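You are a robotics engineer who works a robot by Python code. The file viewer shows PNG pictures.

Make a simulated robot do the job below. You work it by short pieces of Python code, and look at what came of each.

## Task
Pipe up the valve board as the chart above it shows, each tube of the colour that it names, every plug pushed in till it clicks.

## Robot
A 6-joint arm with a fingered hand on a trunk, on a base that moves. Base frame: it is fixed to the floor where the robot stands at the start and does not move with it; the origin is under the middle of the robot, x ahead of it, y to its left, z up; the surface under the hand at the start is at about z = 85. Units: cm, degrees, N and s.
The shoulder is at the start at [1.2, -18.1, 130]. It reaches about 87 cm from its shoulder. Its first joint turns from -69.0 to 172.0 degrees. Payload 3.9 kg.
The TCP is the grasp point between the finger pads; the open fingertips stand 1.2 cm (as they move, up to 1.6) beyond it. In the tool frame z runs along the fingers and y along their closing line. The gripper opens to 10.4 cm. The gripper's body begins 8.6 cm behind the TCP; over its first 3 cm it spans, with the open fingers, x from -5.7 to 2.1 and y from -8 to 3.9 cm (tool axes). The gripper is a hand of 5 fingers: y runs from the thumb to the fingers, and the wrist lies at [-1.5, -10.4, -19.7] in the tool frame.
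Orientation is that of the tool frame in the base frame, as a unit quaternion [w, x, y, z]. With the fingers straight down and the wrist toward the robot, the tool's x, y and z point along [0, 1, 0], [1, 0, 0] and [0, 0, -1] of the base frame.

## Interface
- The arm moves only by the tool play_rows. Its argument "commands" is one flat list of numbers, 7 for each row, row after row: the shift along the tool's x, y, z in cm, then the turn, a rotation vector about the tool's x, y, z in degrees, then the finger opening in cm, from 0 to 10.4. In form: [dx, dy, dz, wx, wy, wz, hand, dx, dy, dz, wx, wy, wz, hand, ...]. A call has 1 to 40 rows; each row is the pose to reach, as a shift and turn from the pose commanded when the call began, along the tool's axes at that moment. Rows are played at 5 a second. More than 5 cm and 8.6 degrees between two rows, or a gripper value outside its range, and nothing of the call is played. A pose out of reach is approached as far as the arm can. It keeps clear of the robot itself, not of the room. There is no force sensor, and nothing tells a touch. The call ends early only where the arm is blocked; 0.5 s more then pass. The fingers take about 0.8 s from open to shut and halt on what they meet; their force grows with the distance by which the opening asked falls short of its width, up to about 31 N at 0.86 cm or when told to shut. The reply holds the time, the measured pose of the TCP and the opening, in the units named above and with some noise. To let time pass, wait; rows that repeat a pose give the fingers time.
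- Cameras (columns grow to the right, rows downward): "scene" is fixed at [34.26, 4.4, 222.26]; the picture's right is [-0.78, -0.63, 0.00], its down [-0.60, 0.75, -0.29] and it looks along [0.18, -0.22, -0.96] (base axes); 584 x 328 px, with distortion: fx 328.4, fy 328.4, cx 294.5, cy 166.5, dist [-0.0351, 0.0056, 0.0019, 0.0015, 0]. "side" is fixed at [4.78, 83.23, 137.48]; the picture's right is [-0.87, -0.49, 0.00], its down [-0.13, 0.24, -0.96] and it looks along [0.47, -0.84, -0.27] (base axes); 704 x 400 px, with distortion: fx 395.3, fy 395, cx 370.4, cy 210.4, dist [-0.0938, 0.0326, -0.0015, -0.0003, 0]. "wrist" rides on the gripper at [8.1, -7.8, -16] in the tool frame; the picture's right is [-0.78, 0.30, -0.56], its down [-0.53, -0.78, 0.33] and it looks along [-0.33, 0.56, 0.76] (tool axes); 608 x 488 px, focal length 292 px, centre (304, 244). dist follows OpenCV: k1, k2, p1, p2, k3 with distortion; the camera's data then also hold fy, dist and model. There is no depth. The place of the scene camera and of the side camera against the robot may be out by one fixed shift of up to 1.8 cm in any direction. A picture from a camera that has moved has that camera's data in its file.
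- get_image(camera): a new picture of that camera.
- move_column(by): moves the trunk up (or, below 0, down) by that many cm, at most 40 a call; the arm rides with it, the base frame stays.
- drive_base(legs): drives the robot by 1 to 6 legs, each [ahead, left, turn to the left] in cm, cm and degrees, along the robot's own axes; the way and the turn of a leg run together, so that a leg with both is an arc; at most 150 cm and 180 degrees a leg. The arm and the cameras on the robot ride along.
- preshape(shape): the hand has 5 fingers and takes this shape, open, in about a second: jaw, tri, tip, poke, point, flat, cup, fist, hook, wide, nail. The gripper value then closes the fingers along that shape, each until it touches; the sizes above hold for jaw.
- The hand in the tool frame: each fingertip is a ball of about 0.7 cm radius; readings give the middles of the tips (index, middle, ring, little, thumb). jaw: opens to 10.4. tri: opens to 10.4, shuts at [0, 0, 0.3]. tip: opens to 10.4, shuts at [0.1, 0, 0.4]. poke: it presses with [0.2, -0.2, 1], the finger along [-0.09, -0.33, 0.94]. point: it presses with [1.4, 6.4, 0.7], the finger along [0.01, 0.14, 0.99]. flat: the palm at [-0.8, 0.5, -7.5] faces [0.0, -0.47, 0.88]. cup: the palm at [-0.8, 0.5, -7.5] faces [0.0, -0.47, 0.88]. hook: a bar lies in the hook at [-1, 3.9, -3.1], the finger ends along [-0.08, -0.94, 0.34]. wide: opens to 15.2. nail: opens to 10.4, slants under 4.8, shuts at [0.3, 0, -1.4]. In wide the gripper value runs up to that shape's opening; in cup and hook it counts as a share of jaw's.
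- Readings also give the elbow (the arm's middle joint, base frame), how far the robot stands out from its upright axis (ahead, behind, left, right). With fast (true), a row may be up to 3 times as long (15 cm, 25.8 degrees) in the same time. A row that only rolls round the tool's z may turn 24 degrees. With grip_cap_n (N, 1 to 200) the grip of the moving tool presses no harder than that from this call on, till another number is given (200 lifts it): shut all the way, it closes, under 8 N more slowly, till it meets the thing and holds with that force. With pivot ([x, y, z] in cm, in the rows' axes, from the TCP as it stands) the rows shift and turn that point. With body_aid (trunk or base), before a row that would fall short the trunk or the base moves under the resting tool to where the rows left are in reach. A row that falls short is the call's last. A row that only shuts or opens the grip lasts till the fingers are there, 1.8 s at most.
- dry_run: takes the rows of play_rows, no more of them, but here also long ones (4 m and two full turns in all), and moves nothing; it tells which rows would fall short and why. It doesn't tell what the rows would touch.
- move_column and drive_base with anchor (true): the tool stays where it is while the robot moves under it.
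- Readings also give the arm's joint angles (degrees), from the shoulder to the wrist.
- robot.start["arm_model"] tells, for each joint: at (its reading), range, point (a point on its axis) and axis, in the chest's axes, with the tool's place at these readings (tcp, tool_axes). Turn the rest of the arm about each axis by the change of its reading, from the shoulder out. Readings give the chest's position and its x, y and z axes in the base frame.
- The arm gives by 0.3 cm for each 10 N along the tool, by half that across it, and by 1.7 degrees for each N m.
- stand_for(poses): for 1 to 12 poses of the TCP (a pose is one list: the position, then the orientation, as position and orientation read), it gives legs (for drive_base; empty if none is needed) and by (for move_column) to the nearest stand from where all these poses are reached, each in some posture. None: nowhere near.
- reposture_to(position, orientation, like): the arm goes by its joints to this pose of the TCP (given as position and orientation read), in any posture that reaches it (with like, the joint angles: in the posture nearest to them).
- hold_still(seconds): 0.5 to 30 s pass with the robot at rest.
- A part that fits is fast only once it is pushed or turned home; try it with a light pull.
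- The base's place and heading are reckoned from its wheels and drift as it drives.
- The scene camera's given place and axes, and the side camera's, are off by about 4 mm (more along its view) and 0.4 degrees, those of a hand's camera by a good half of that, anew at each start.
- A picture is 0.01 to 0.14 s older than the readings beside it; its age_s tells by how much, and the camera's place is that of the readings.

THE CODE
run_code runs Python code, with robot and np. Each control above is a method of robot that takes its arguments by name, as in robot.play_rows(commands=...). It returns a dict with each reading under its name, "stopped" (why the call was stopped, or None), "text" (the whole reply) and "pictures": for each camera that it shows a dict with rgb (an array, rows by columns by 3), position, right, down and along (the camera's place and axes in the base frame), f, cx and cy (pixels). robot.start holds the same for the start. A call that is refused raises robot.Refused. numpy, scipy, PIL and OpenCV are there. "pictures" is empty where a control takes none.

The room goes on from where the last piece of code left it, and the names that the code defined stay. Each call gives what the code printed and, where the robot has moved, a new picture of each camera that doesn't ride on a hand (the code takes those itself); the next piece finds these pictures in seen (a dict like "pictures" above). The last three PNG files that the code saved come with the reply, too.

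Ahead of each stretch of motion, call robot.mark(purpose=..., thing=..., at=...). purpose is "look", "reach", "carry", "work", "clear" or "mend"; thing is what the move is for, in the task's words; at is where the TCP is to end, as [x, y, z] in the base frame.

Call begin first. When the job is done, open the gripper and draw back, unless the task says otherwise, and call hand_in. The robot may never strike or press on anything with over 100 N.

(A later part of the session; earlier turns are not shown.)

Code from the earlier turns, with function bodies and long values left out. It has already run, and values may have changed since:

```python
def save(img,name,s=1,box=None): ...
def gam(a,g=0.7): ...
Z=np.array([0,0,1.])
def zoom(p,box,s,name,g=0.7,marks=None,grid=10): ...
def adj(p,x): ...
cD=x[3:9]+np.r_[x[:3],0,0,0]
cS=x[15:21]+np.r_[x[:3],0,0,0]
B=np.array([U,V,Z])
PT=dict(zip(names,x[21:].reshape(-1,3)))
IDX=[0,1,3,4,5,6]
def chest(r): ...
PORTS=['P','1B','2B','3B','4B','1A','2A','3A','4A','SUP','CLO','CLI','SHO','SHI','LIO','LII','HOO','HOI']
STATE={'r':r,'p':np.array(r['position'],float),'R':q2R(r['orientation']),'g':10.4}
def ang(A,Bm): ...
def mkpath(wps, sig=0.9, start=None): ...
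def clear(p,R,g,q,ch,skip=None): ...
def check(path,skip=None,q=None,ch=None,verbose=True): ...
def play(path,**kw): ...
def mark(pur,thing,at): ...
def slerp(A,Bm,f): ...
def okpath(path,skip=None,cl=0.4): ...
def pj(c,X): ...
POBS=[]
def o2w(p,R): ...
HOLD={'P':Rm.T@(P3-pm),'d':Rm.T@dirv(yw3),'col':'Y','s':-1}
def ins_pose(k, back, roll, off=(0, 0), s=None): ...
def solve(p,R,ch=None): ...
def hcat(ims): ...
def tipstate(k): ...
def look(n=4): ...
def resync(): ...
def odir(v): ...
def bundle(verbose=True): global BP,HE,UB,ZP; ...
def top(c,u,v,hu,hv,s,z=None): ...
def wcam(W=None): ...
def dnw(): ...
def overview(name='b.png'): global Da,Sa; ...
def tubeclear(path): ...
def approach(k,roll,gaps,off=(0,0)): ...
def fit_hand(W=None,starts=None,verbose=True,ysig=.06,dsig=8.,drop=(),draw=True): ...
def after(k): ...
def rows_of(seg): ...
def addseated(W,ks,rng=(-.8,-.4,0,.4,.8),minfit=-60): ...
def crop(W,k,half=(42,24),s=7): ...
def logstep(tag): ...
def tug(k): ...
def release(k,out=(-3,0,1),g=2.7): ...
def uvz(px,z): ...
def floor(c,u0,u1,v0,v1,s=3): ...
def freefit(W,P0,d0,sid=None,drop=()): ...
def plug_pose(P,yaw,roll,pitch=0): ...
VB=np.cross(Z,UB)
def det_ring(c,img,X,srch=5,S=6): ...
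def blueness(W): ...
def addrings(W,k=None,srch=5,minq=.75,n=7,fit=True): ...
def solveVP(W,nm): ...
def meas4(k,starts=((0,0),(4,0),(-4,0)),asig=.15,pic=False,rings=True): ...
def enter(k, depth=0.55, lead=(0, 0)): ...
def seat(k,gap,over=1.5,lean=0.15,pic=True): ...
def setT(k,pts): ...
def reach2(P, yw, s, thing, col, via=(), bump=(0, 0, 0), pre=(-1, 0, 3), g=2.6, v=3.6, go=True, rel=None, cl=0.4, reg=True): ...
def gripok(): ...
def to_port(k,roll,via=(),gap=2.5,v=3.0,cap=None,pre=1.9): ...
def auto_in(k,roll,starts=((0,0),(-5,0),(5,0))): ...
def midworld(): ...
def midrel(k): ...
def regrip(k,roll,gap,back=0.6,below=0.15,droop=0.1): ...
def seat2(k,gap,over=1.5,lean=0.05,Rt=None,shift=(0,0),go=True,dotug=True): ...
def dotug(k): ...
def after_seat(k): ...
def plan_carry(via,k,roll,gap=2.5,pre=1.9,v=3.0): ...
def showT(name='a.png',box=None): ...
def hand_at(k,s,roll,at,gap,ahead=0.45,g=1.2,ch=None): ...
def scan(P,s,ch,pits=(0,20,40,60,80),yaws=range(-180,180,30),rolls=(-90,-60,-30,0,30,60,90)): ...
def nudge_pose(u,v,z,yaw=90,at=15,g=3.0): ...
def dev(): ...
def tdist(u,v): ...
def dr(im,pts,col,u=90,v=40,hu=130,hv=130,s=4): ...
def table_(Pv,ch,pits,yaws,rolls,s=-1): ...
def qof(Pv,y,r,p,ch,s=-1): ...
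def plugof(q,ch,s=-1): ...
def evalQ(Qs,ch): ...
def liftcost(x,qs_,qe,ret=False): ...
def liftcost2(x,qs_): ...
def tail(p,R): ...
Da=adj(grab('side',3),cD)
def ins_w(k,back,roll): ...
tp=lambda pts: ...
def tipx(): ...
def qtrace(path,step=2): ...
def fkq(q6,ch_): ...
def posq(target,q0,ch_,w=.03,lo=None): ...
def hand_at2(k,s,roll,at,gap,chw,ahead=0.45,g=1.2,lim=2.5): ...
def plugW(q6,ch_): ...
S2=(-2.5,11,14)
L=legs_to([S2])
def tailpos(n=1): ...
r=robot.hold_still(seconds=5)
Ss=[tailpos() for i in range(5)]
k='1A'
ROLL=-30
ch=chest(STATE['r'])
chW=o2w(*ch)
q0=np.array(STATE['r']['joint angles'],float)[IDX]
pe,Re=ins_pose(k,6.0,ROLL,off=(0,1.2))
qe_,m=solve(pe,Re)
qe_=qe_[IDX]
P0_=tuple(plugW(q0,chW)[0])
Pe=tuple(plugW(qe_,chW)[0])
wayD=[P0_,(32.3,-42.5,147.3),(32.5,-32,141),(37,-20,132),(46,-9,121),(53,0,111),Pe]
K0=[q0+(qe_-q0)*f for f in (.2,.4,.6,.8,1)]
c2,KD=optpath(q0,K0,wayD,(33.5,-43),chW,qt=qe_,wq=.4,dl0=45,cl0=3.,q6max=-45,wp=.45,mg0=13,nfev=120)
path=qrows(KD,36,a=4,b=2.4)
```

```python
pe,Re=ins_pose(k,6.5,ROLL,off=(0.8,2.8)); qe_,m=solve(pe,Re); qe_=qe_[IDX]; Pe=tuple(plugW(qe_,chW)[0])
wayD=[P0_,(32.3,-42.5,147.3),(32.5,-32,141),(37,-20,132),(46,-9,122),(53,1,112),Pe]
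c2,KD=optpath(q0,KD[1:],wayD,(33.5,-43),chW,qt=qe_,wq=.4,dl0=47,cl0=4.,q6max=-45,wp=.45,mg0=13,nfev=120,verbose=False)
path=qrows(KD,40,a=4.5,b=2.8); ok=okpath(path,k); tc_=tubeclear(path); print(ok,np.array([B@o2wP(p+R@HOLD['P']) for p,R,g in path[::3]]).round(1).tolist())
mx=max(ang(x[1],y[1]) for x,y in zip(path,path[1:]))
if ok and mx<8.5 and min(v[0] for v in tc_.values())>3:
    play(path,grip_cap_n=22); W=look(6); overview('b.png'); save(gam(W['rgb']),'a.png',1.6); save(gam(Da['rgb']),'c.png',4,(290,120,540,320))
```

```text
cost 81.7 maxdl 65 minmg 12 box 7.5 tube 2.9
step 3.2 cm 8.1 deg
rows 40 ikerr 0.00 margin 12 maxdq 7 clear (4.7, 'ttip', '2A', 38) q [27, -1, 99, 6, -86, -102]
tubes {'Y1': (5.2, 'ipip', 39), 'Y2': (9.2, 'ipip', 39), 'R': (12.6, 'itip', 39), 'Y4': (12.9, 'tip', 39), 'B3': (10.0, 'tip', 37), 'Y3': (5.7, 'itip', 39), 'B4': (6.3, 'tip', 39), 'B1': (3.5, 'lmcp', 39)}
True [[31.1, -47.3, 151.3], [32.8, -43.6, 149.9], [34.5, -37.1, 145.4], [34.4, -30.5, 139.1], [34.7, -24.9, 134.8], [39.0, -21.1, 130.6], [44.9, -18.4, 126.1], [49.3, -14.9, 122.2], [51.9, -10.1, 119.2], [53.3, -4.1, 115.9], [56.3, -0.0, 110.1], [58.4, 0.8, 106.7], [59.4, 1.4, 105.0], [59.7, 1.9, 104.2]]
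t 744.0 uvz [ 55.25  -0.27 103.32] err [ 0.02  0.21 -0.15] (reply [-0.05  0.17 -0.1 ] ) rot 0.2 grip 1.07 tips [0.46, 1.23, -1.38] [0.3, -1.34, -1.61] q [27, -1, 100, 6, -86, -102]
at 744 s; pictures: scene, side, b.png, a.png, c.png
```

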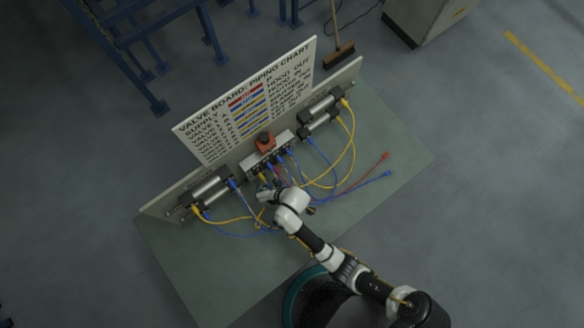

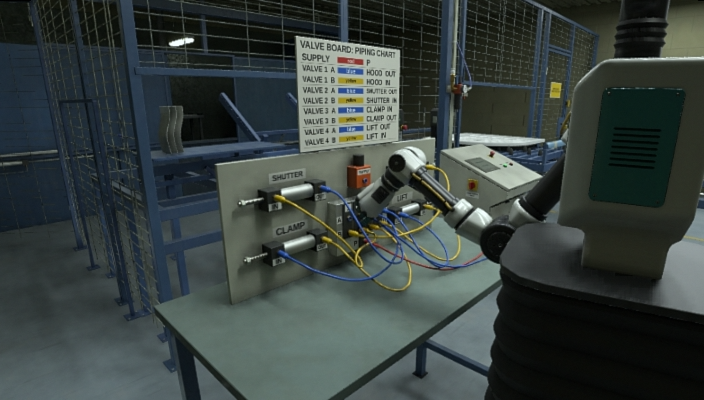

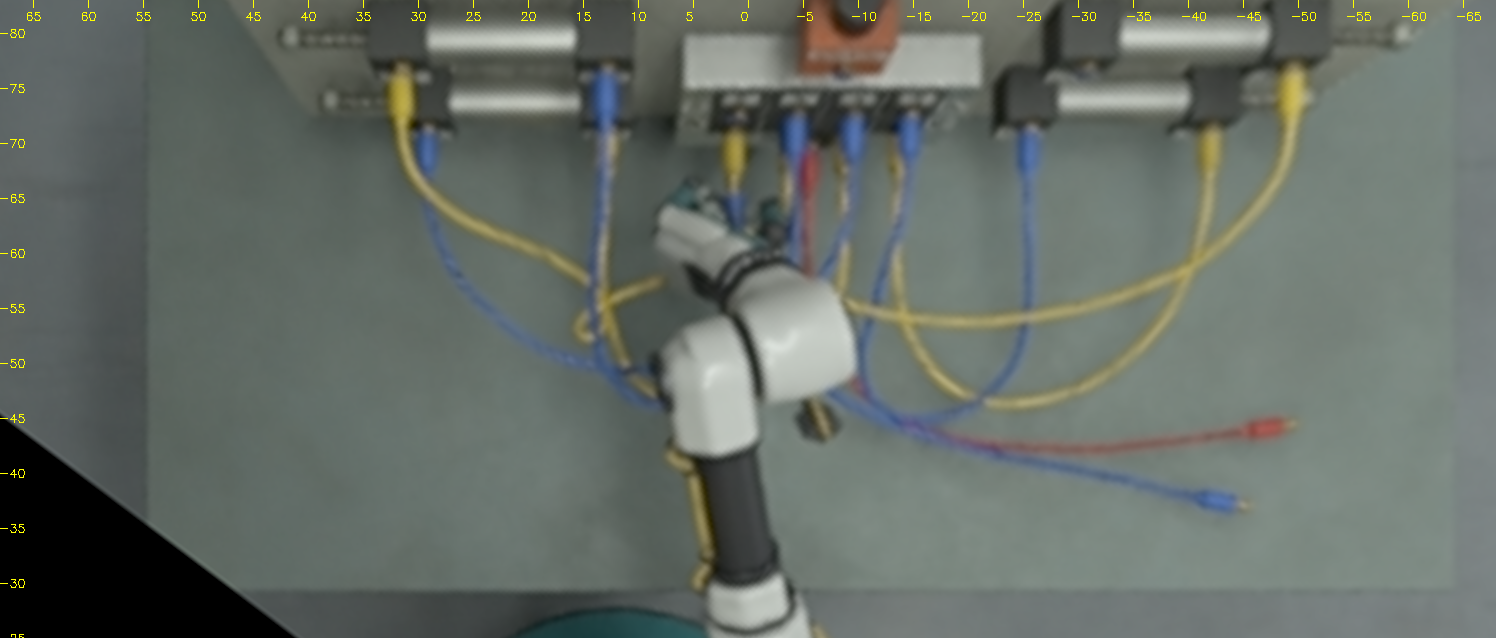

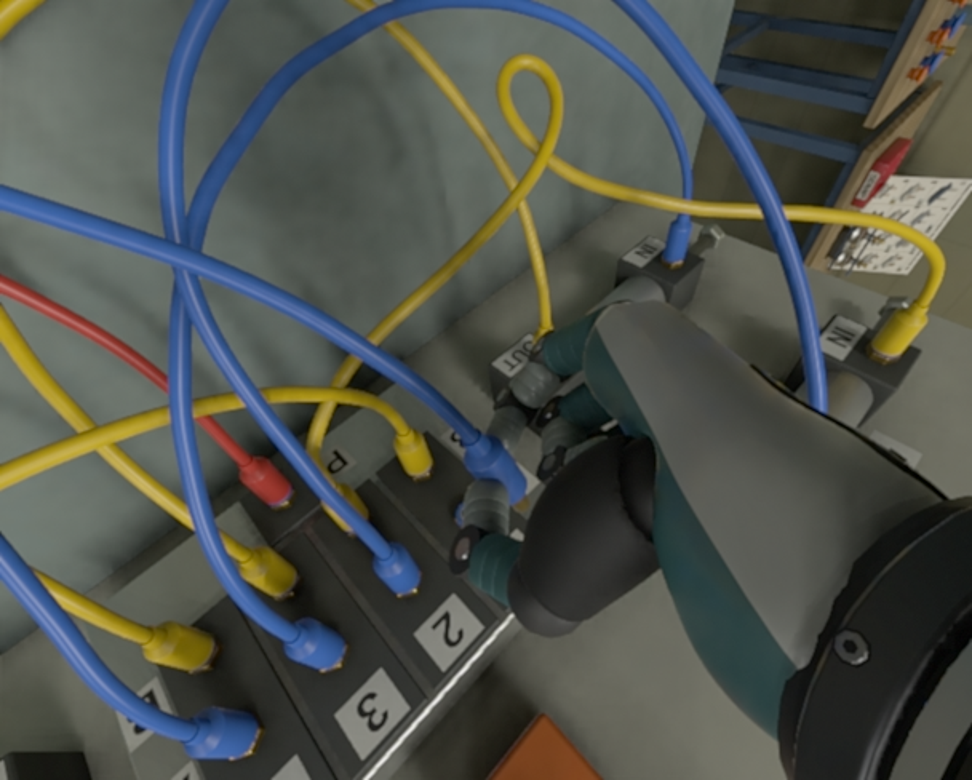

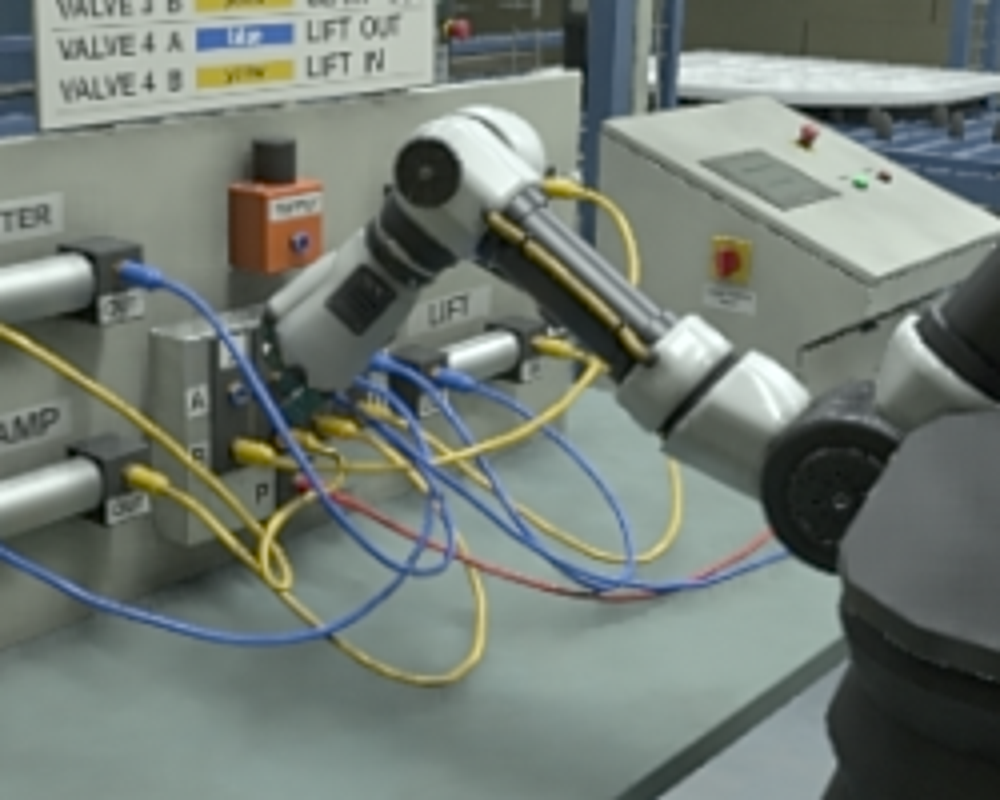

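```python
W=look(8); c=wcam(W)
mk=np.vstack([pj(c,np.array([PT[j]-t*UB for t in (0,1.37,2.74)])) for j in PORTS if j in('1A','2A','3A','4A','1B','2B','3B','4B','P','CLI','SHI')])
save(zoom(W,(80,230,360,488),5,None,marks=mk,grid=20),'a.png')
ims=addseated(W,['2A','3A','4A','1B','3B','4B','P'],rng=(-1.6,-1.2,-.8,-.4,0,.4,.8,1.2,1.6),minfit=-999)
```

```text
2A fit -80 [ 0.01 -0.61  0.05] [ 1.35 -0.3 ]
3A fit -80 [-0.07 -0.59  0.05] [2.73 1.12]
4A fit -70 [-0.01 -0.47  0.05] [ 1.32 -0.89]
1B fit -92 [ 0.13 -0.64  0.02] [0.36 0.03]
3B fit -81 [-0.04 -0.58  0.02] [1.2  0.13]
4B fit -77 [-0.1  -0.52  0.03] [ 0.16 -0.93]
P fit -72 [ 0.13 -0.61  0.02] [2.29 0.4 ]
at 744 s; pictures: a.png
```

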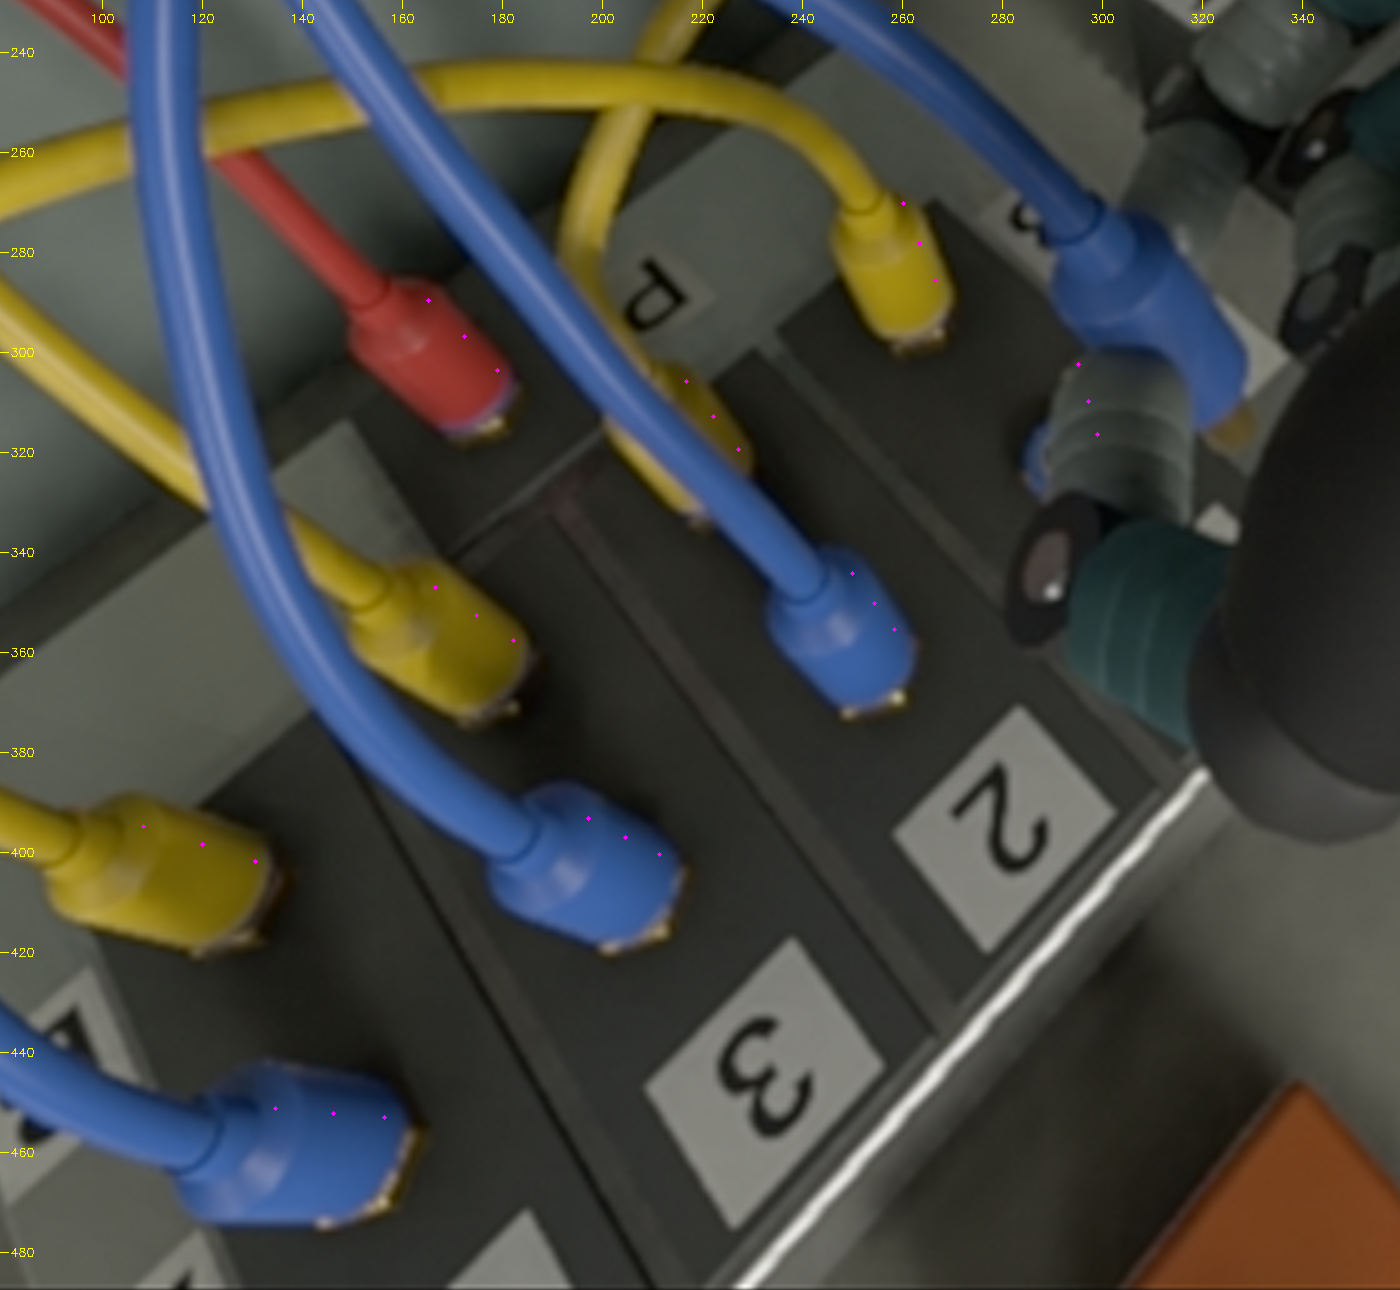

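```python
bundle(True)
im=fit_hand(W,starts=[(0,0),(-6,0),(6,0),(0,6),(0,-6),(-12,0)]); tipstate(k); save(im,'a.png')
resync()
for ro in (-25,-30,-35):
    o=[]
    for g_ in (2.0,0):
        p,R=ins_pose(k,g_,ro); q,m=solve(p,R); o.append((int(m),clear(p,R,1.1,q,chest(STATE['r']),k),clear(p,R,2.6,q,chest(STATE['r']),k)))
    print(ro,o)
```

```text
rms 0.59 HE [-0.13  0.04  0.2   0.02 -0.13 -0.15] sd [0.03 0.02 0.04 0.04 0.03 0.04] board [  0.21  67.41  -4.56   4.62 101.53  97.02  92.3  112.22  17.54  32.56  97.64 112.66   0.02] SO [5.82, 1.5, 3.99] ZP 85.85 lastVP [-0.02  0.01 -0.    0.    0.01 -0.  ] viewrms [0.2, 0.3, 0.3, 0.1]
  fit -73.1 [ 0.01 -0.01 -1.2 ] pitch -16.6 yaw 1.6 |  fit -72.8 [ 0.01 -0.01 -1.19] pitch -16.7 yaw 1.6 | below tips 0.07 ahead 0.47
tip rel port (in,left,up) [-4.78  0.33  3.27] gap face-mouth 6.40 dir yaw 10.0 pitch 14.6
-25 [(24, (0.9, 'tip', '2A'), (0.9, 'tip', '2A')), (25, (-0.5, 'ldip', 'valve'), (-0.5, 'ldip', 'valve'))]
-30 [(22, (1.2, 'tip', '2A'), (1.3, 'tip', '2A')), (23, (-0.5, 'ldip', 'valve'), (-0.5, 'ldip', 'valve'))]
-35 [(20, (1.5, 'tip', '2A'), (1.5, 'ldip', 'valve')), (21, (-0.5, 'ldip', 'valve'), (-0.5, 'ldip', 'valve'))]
at 744 s; pictures: a.png
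```

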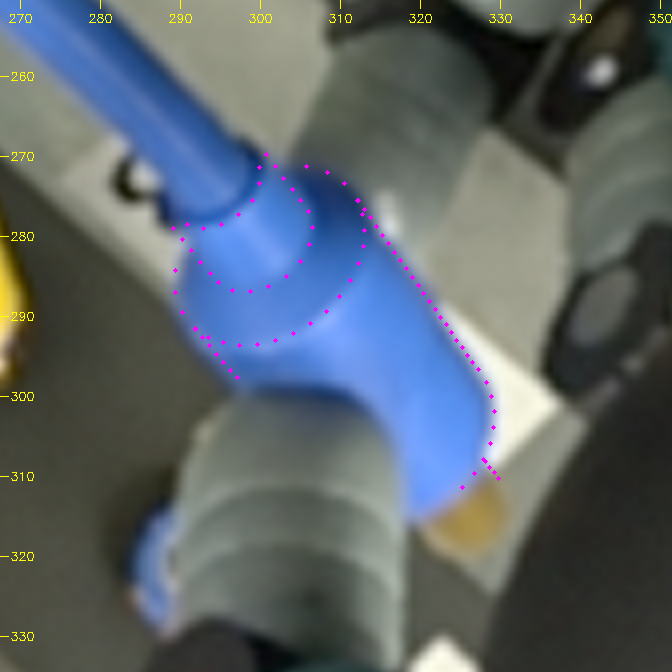

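```python
ROLL=-32; resync()
pv,Rv=ins_pose(k,2.8,ROLL); pw,_=ins_pose(k,4.2,ROLL)
path=mkpath([(pw+0.7*Z+0.3*odir(VB),slerp(STATE['R'],Rv,.8),0,1.6,5),(pv,Rv,0,0.9,4)],sig=0.8); ok=okpath(path,k); tc_=tubeclear(path); qs(path)
if ok:
    play(path,grip_cap_n=28); W=look(8); ims=addseated(W,['2A','3A','1B','3B','4B','P'],rng=(0,),minfit=-65); nm=addrings(W,k,srch=4,minq=.85,n=2); solveVP(W,nm)
    im=fit_hand(W,starts=[(0,0),(-6,0),(6,0),(0,6),(0,-6)]); tipstate(k); dev(); save(hcat([gam(W['rgb']).astype(np.uint8),im]),'a.png'); save(hcat([sidezoom(k,(18,14),22,'side',24),sidezoom(k,(14,14),22,'scene',16)]),'b.png')
```

```text
rows 8 ikerr 0.00 margin 20 maxdq 6 clear (1.6, 'tip', '2A', 6) q [41, -2, 74, 0, -88, -91]
tubes {'Y1': (4.7, 'itip', 3), 'Y2': (6.5, 'ipip', 7), 'R': (10.6, 'ttip', 7), 'Y4': (11.9, 'tip', 7), 'B3': (9.8, 'tip', 6), 'Y3': (3.1, 'itip', 7), 'B4': (5.7, 'tip', 7), 'B1': (2.3, 'tip', 7)}
[[27, 0, 99, 7, -85, -101], [31, -1, 92, 3, -87, -98], [37, -2, 80, 0, -89, -93], [40, -2, 74, 0, -88, -91]]
t 746.0 uvz [ 58.38  -0.5  100.59] err [-0.11 -0.03 -0.08] (reply [-0.15 -0.07  0.14] ) rot 0.3 grip 1.01 tips [0.34, 1.01, -1.41] [0.3, -1.34, -1.61] q [40, -2, 75, -1, -89, -92] 
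2A fit -34 [ 0.04 -0.14 -0.  ] [-0.12 -0.41]
3A fit -41 [-0.03 -0.37  0.  ] [ 3.13 -7.36]
1B fit -50 [0.4  0.35 0.  ] [-0.28  0.99]
3B fit -31 [-0.11 -0.14  0.  ] [-0.81 -1.42]
4B fit -49 [ 0.04 -0.22  0.01] [ 2.26 -4.32]
P fit -55 [ 0.   -0.09 -0.01] [-3.08 -0.41]
W111 
  fit -69.7 [-0.03 -0.1  -1.3 ] pitch -18.5 yaw 0.2 |  fit -69.7 [-0.03 -0.1  -1.3 ] pitch -18.6 yaw 0.2 | below tips 0.02 ahead 0.41
tip rel port (in,left,up) [-1.23 -0.05  0.19] gap face-mouth 2.93 dir yaw 0.1 pitch 2.5
dev [-0.11 -0.04 -0.09 -0.06 -0.05  0.31] [[0.34, 1.01, -1.41], [0.3, -1.34, -1.61]] 0.002 [-4.71 -0.11  0.09]
at 746 s; pictures: scene, side, a.png, b.png
```

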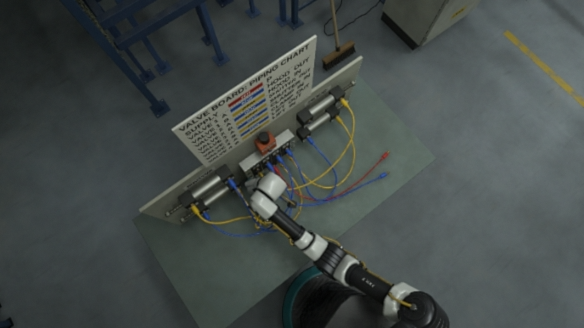

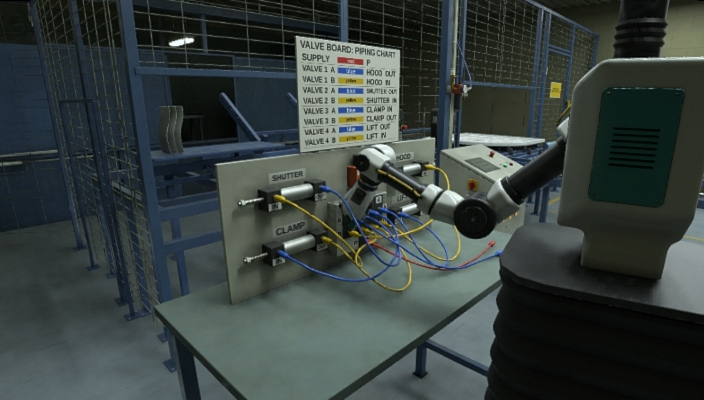

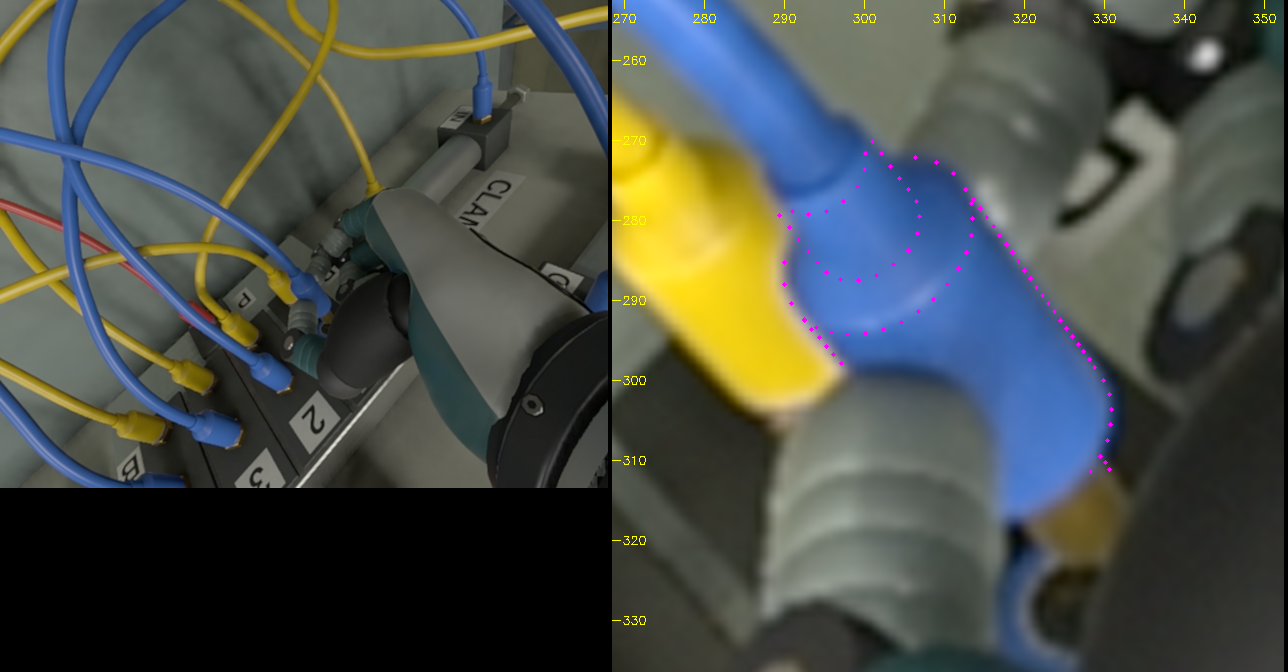

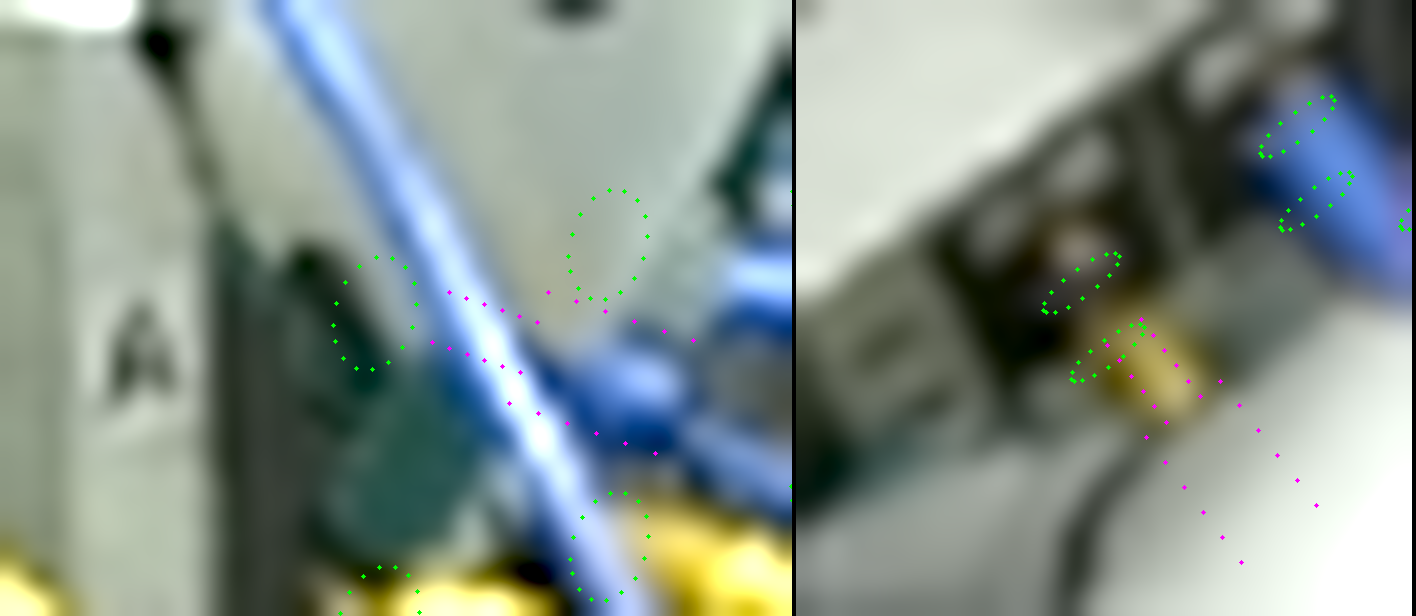

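```python
c=wcam(W)
mk=np.vstack([pj(c,np.array([PT[j]-t*UB for t in (0,1.37,2.74)])) for j in PORTS if j in('2A','3A','4A','1B','2B','3B','4B','P','CLI')])
save(zoom(W,(110,250,360,470),5,None,marks=mk,grid=20),'a.png')
n0=len(POBS); ims=addseated(W,['2A','3A','2B','3B','4B','CLI'],rng=(-.8,-.4,0,.4,.8),minfit=-999); print(len(POBS)-n0)
save(pinview(k),'b.png')
```

```text
2A fit -81 [-0.06 -0.59  0.04] [1.28 0.01]
3A fit -73 [-0.13 -0.53  0.05] [2.65 0.84]
2B fit -82 [-0.19 -0.6   0.02] [-0.94  0.01]
3B fit -77 [-0.15 -0.54  0.02] [-0.44 -1.47]
4B fit -76 [-0.15 -0.51  0.02] [-0.67 -2.22]
CLI fit -71 [ 0.08 -0.8   0.01] [0.77 1.1 ]
0
at 746 s; pictures: a.png, b.png
```

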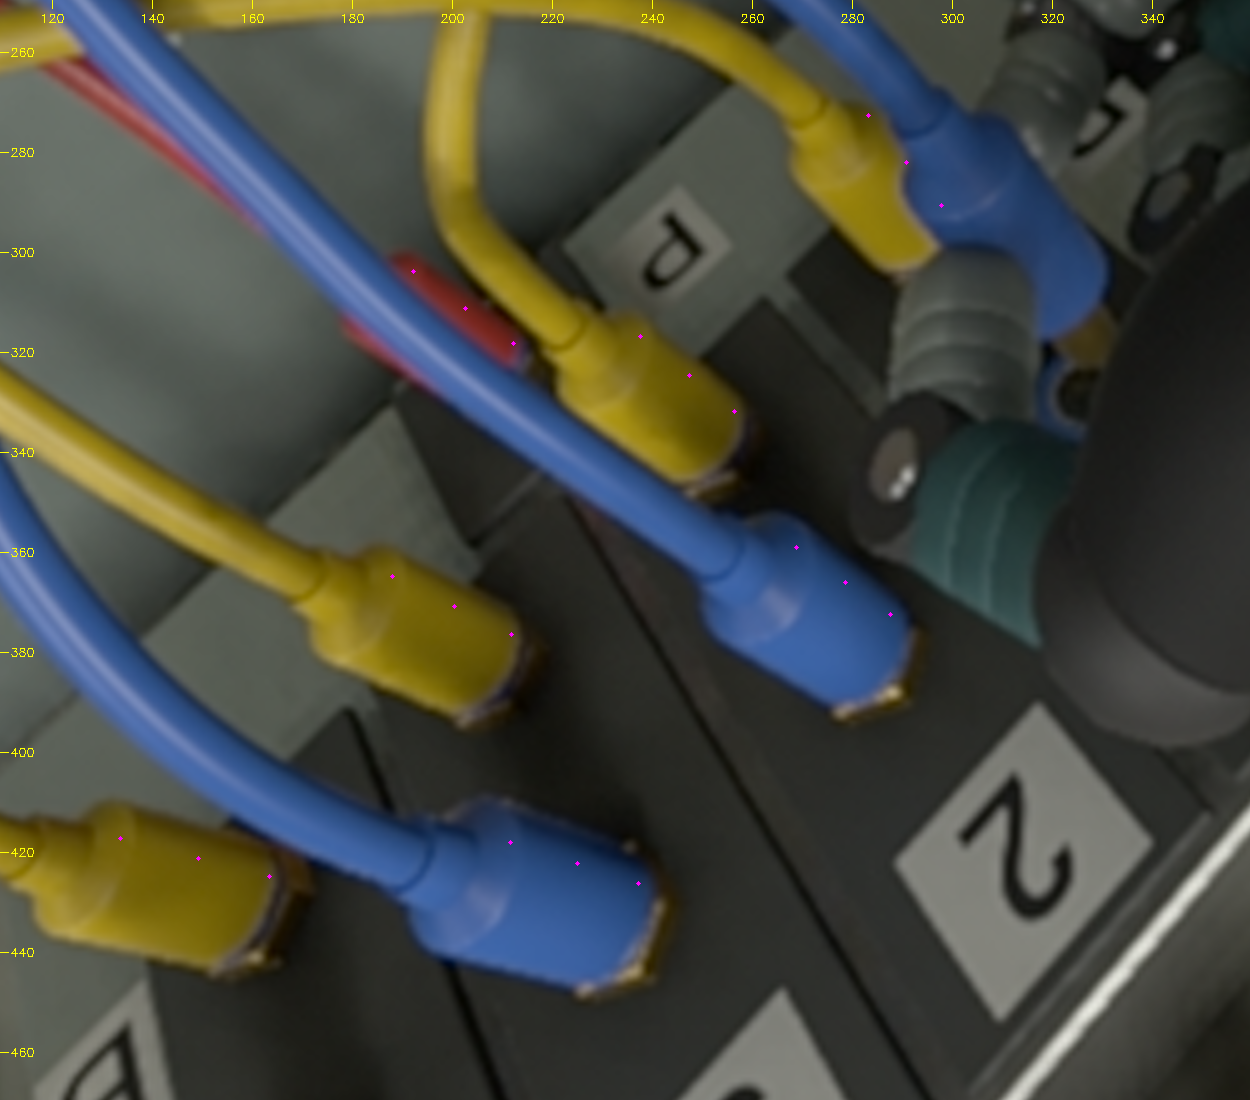

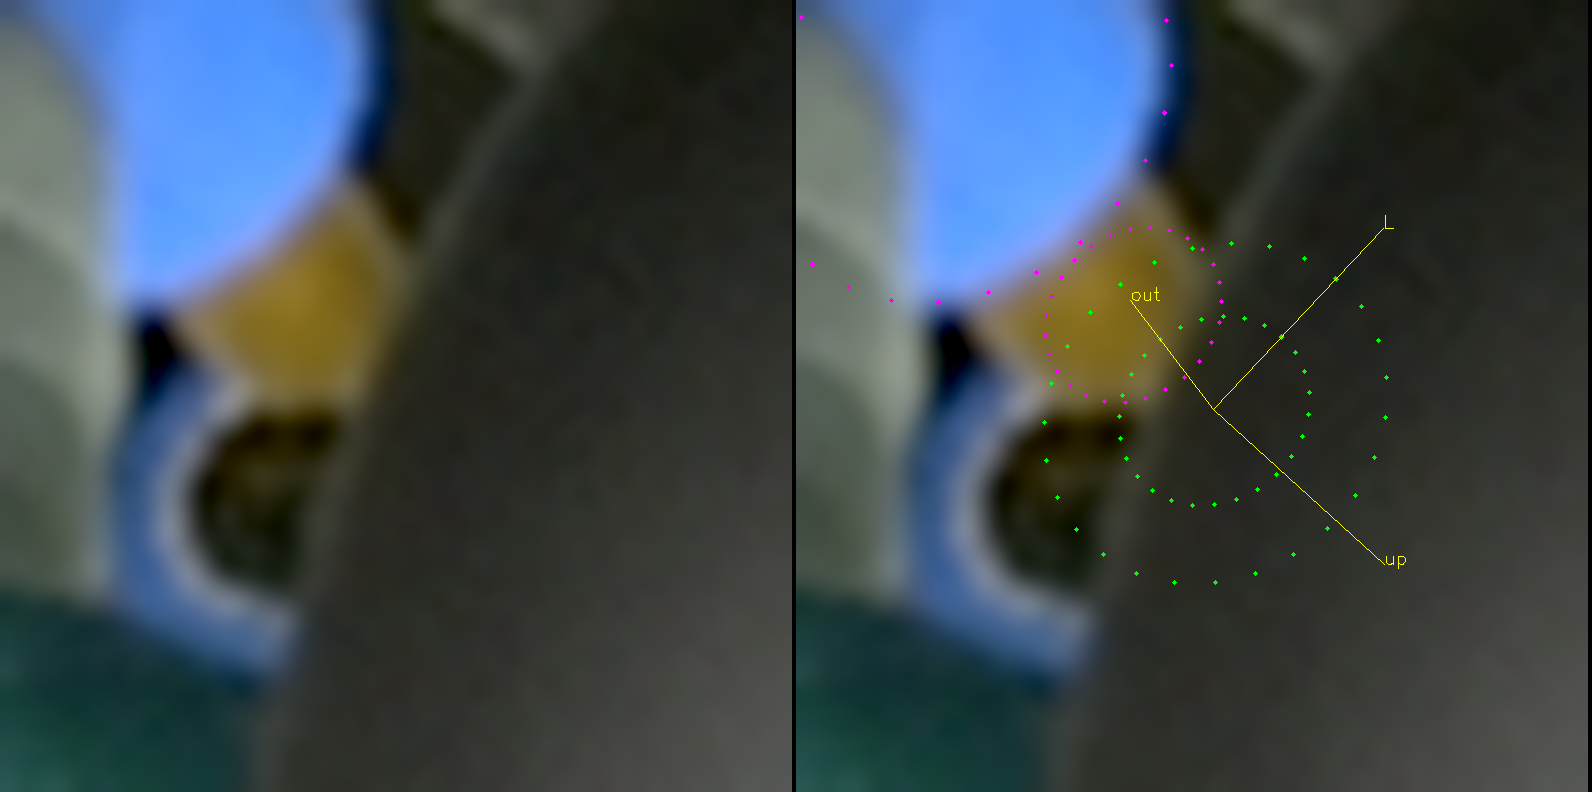

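```python
ims=addseated(W,['2A','3A','2B','3B','4B','CLI'],rng=(-.8,-.4,0,.4),minfit=-65); bundle(True)
print(addrings(W,k,srch=4,minq=.7,n=1))
tipstate(k); save(pinview(k),'b.png')
```

```text
2A fit -81 [-0.06 -0.59  0.04] [1.28 0.01]
3A fit -73 [-0.13 -0.53  0.05] [2.65 0.84]
2B fit -82 [-0.19 -0.6   0.02] [-0.94  0.01]
3B fit -77 [-0.15 -0.54  0.02] [-0.44 -1.47]
4B fit -76 [-0.15 -0.51  0.02] [-0.67 -2.22]
CLI fit -71 [ 0.08 -0.8   0.01] [0.77 1.1 ]
rms 0.66 HE [-0.14  0.02  0.19  0.04 -0.14 -0.14] sd [0.03 0.02 0.04 0.04 0.03 0.04] board [  0.19  67.42  -4.56   4.62 101.54  97.02  92.3  112.23  17.54  32.56  97.64 112.67   0.02] SO [5.94, 2.09, 4.43] ZP 85.85 lastVP [-0.03 -0.02  0.03  0.07 -0.17 -0.02] viewrms [0.3, 0.3, 0.1, 2.3]
W113 
W113
tip rel port (in,left,up) [-1.23  0.52  0.19] gap face-mouth 2.93 dir yaw 0.6 pitch 2.6
at 746 s; pictures: b.png
```

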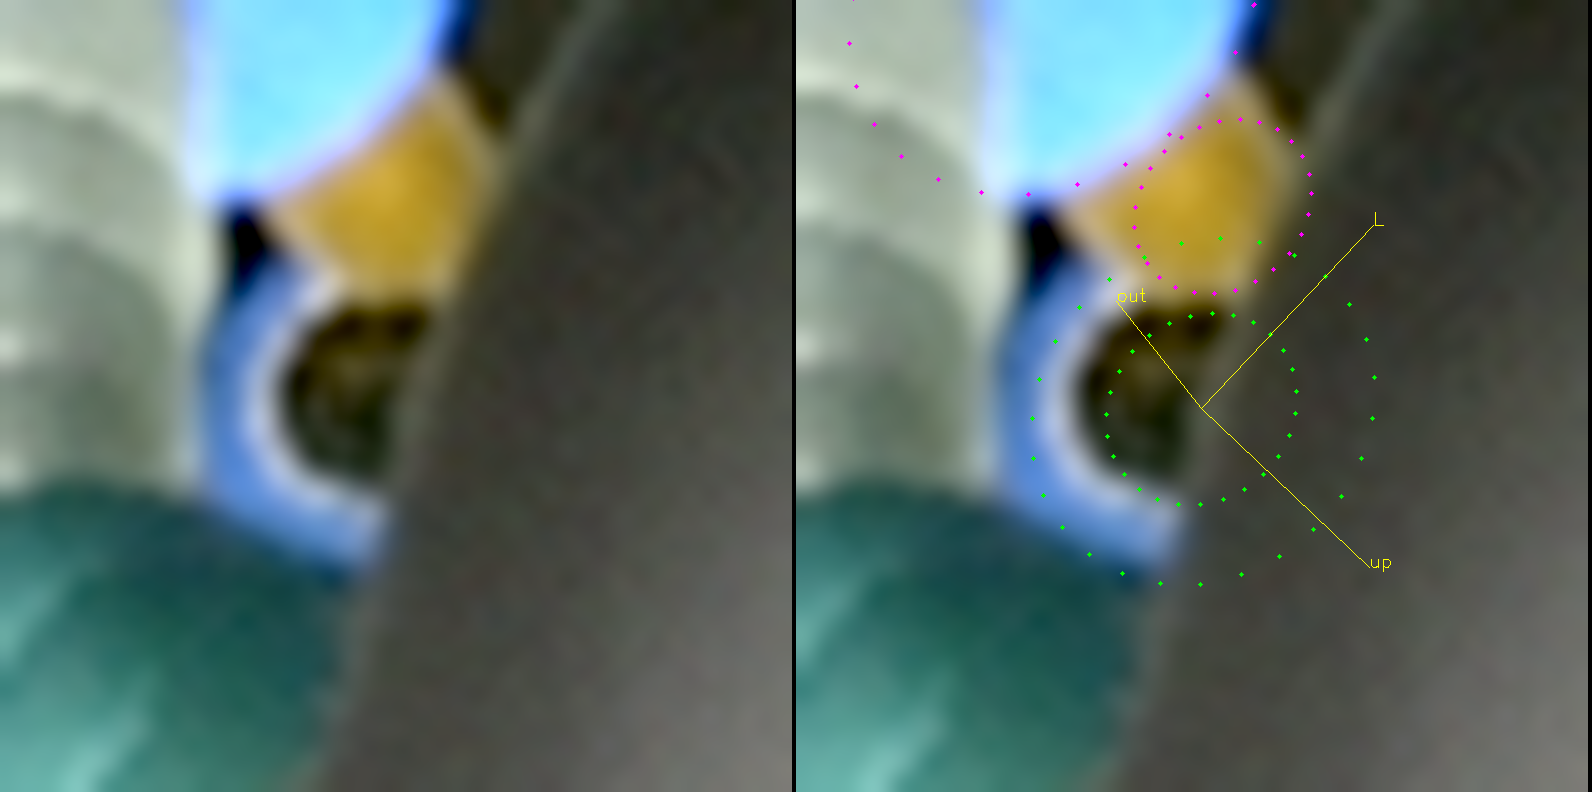

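```python
bundle(True); tipstate(k)
approach(k,ROLL,[2.4,2.05],off=(-0.03,-0.10))
W=look(8); ims=addseated(W,['2A','3A','2B','3B','4B'],rng=(-.2,0,.2),minfit=-68); nm=[o[0] for o in POBS if o[1] is W][0]; solveVP(W,nm)
im=fit_hand(W,starts=[(0,0),(-4,0),(4,0)],dsig=5); tipstate(k); dev(); save(pinview(k),'a.png'); save(hcat([im,sidezoom(k,(14,14),22,'scene',16)]),'b.png')
```

```text
rms 0.66 HE [-0.14  0.02  0.19  0.05 -0.14 -0.14] sd [0.03 0.02 0.04 0.04 0.03 0.04] board [  0.2   67.42  -4.56   4.62 101.54  97.02  92.3  112.23  17.54  32.56  97.64 112.67   0.02] SO [5.94, 2.1, 4.45] ZP 85.85 lastVP [-0.03 -0.02  0.03  0.07 -0.17 -0.02] viewrms [0.3, 0.3, 0.1, 2.3]
tip rel port (in,left,up) [-1.23  0.52  0.19] gap face-mouth 2.93 dir yaw 0.6 pitch 2.6
rows 2 ikerr 0.00 margin 22 maxdq 4 clear (1.1, 'tip', '2A', 1) q [43, -1, 69, 2, -89, -91]
t 747.1 uvz [ 59.16  -1.15 100.4 ] err [-0.04 -0.09 -0.  ] (reply [-0.03 -0.22  0.12] ) rot 0.4 grip 1.01 tips [0.34, 1.01, -1.41] [0.3, -1.34, -1.61] q [43, -1, 70, 0, -89, -91] 
2A fit -76 [ 0.13 -0.11  0.01] [1.76 0.02]
3A fit -73 [ 0.08 -0.03  0.05] [2.91 1.22]
2B fit -85 [-0.06 -0.04 -0.  ] [-0.92  0.51]
3B fit -75 [ 0.02 -0.03  0.03] [-0.15 -0.82]
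4B fit -76 [ 0.06 -0.01  0.02] [-0.21 -1.26]
  VP [-0.02 -0.12  0.09  0.18  0.    0.01] rms 2.4
  fit -73.7 [-0.01 -0.1  -1.33] pitch -18.4 yaw 0.7 |  fit -73.7 [-0.01 -0.1  -1.33] pitch -18.2 yaw 0.8 | below tips -0.00 ahead 0.38
tip rel port (in,left,up) [-0.41 -0.06 -0.2 ] gap face-mouth 2.11 dir yaw -0.1 pitch -0.2
dev [-0.03 -0.03 -0.1  -0.35 -0.09 -0.44] [[0.34, 1.01, -1.41], [0.3, -1.34, -1.61]] 0.0021 [-3.86 -0.11 -0.15]
at 747 s; pictures: scene, side, a.png, b.png
```

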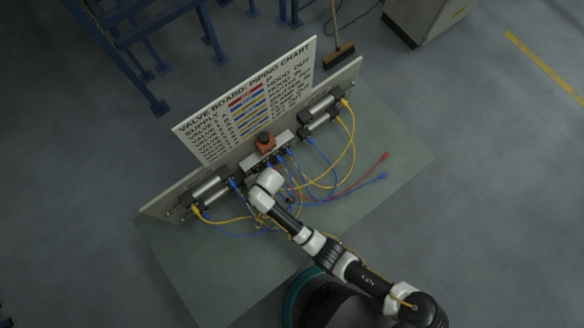

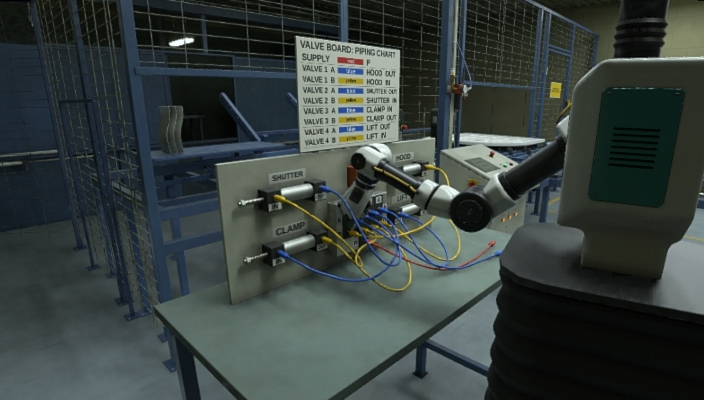

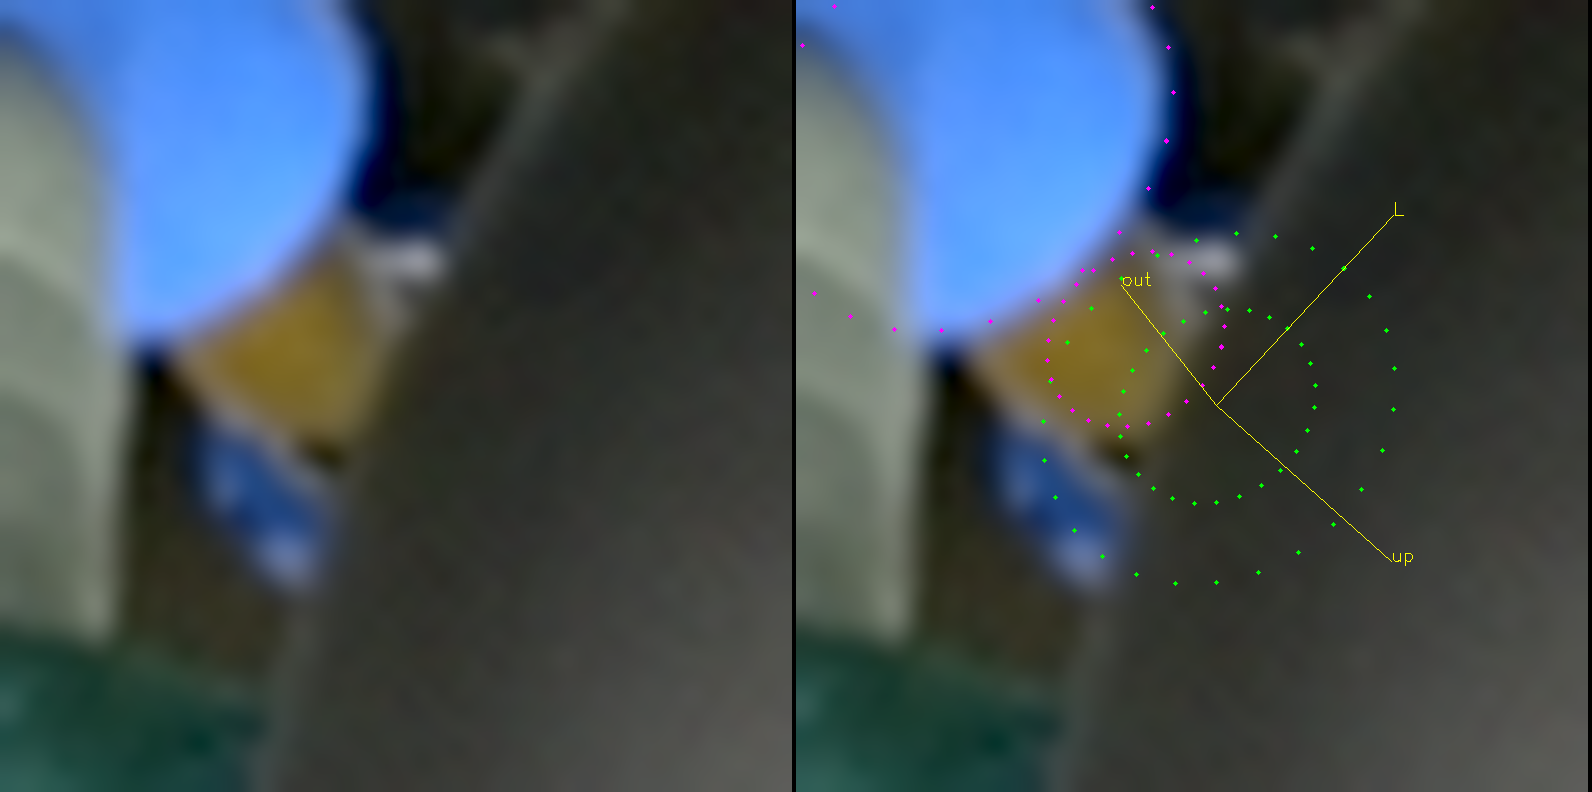

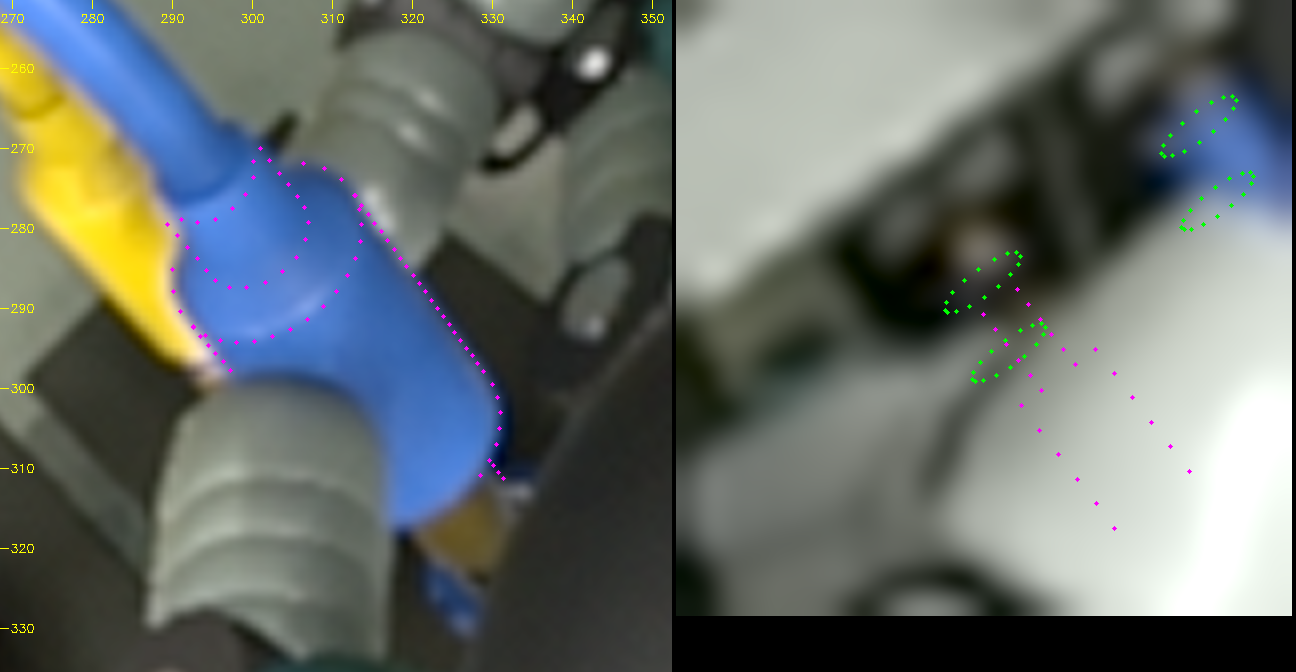

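```python
mark('work','push the blue plug into valve 1 A',ins_pose(k,0,ROLL)[0])
p0,R0=STATE['p'],STATE['R']; ub=odir(UB); c=0.05*odir(VB)+0.09*Z
play([(p0+c+s*ub,R0,0) for s in (0.2,0.5,0.8)])
W=look(8); im=fit_hand(W,starts=[(0,0),(-4,0),(4,0)],dsig=5); tipstate(k); dev(); print(logstep('in')[:4]); save(pinview(k),'a.png'); save(hcat([im,sidezoom(k,(18,14),22,'side',16)]),'b.png')
```

```text
t 748.3 uvz [ 59.89  -1.04 100.53] err [-0.11  0.02  0.04] (reply [-0.14  0.03 -0.03] ) rot 0.5 grip 1.02 tips [0.34, 1.01, -1.41] [0.43, -1.42, -1.65] q [45, -1, 67, 1, -88, -91] 
  fit -68.2 [ 0.06 -0.13 -1.39] pitch -17.8 yaw -0.3 |  fit -67.7 [ 0.06 -0.12 -1.38] pitch -18.2 yaw -0.4 | below tips -0.04 ahead 0.35
tip rel port (in,left,up) [ 0.22 -0.02  0.05] gap face-mouth 1.48 dir yaw -1.2 pitch -0.4
dev [-0.1   0.03  0.04 -0.28  0.09 -0.4 ] [[0.34, 1.01, -1.41], [0.43, -1.42, -1.65]] 0.0013 [-3.2  -0.04  0.08]
('in', 59.91, -0.12, 0.0013)
at 748 s; pictures: scene, side, a.png, b.png
```

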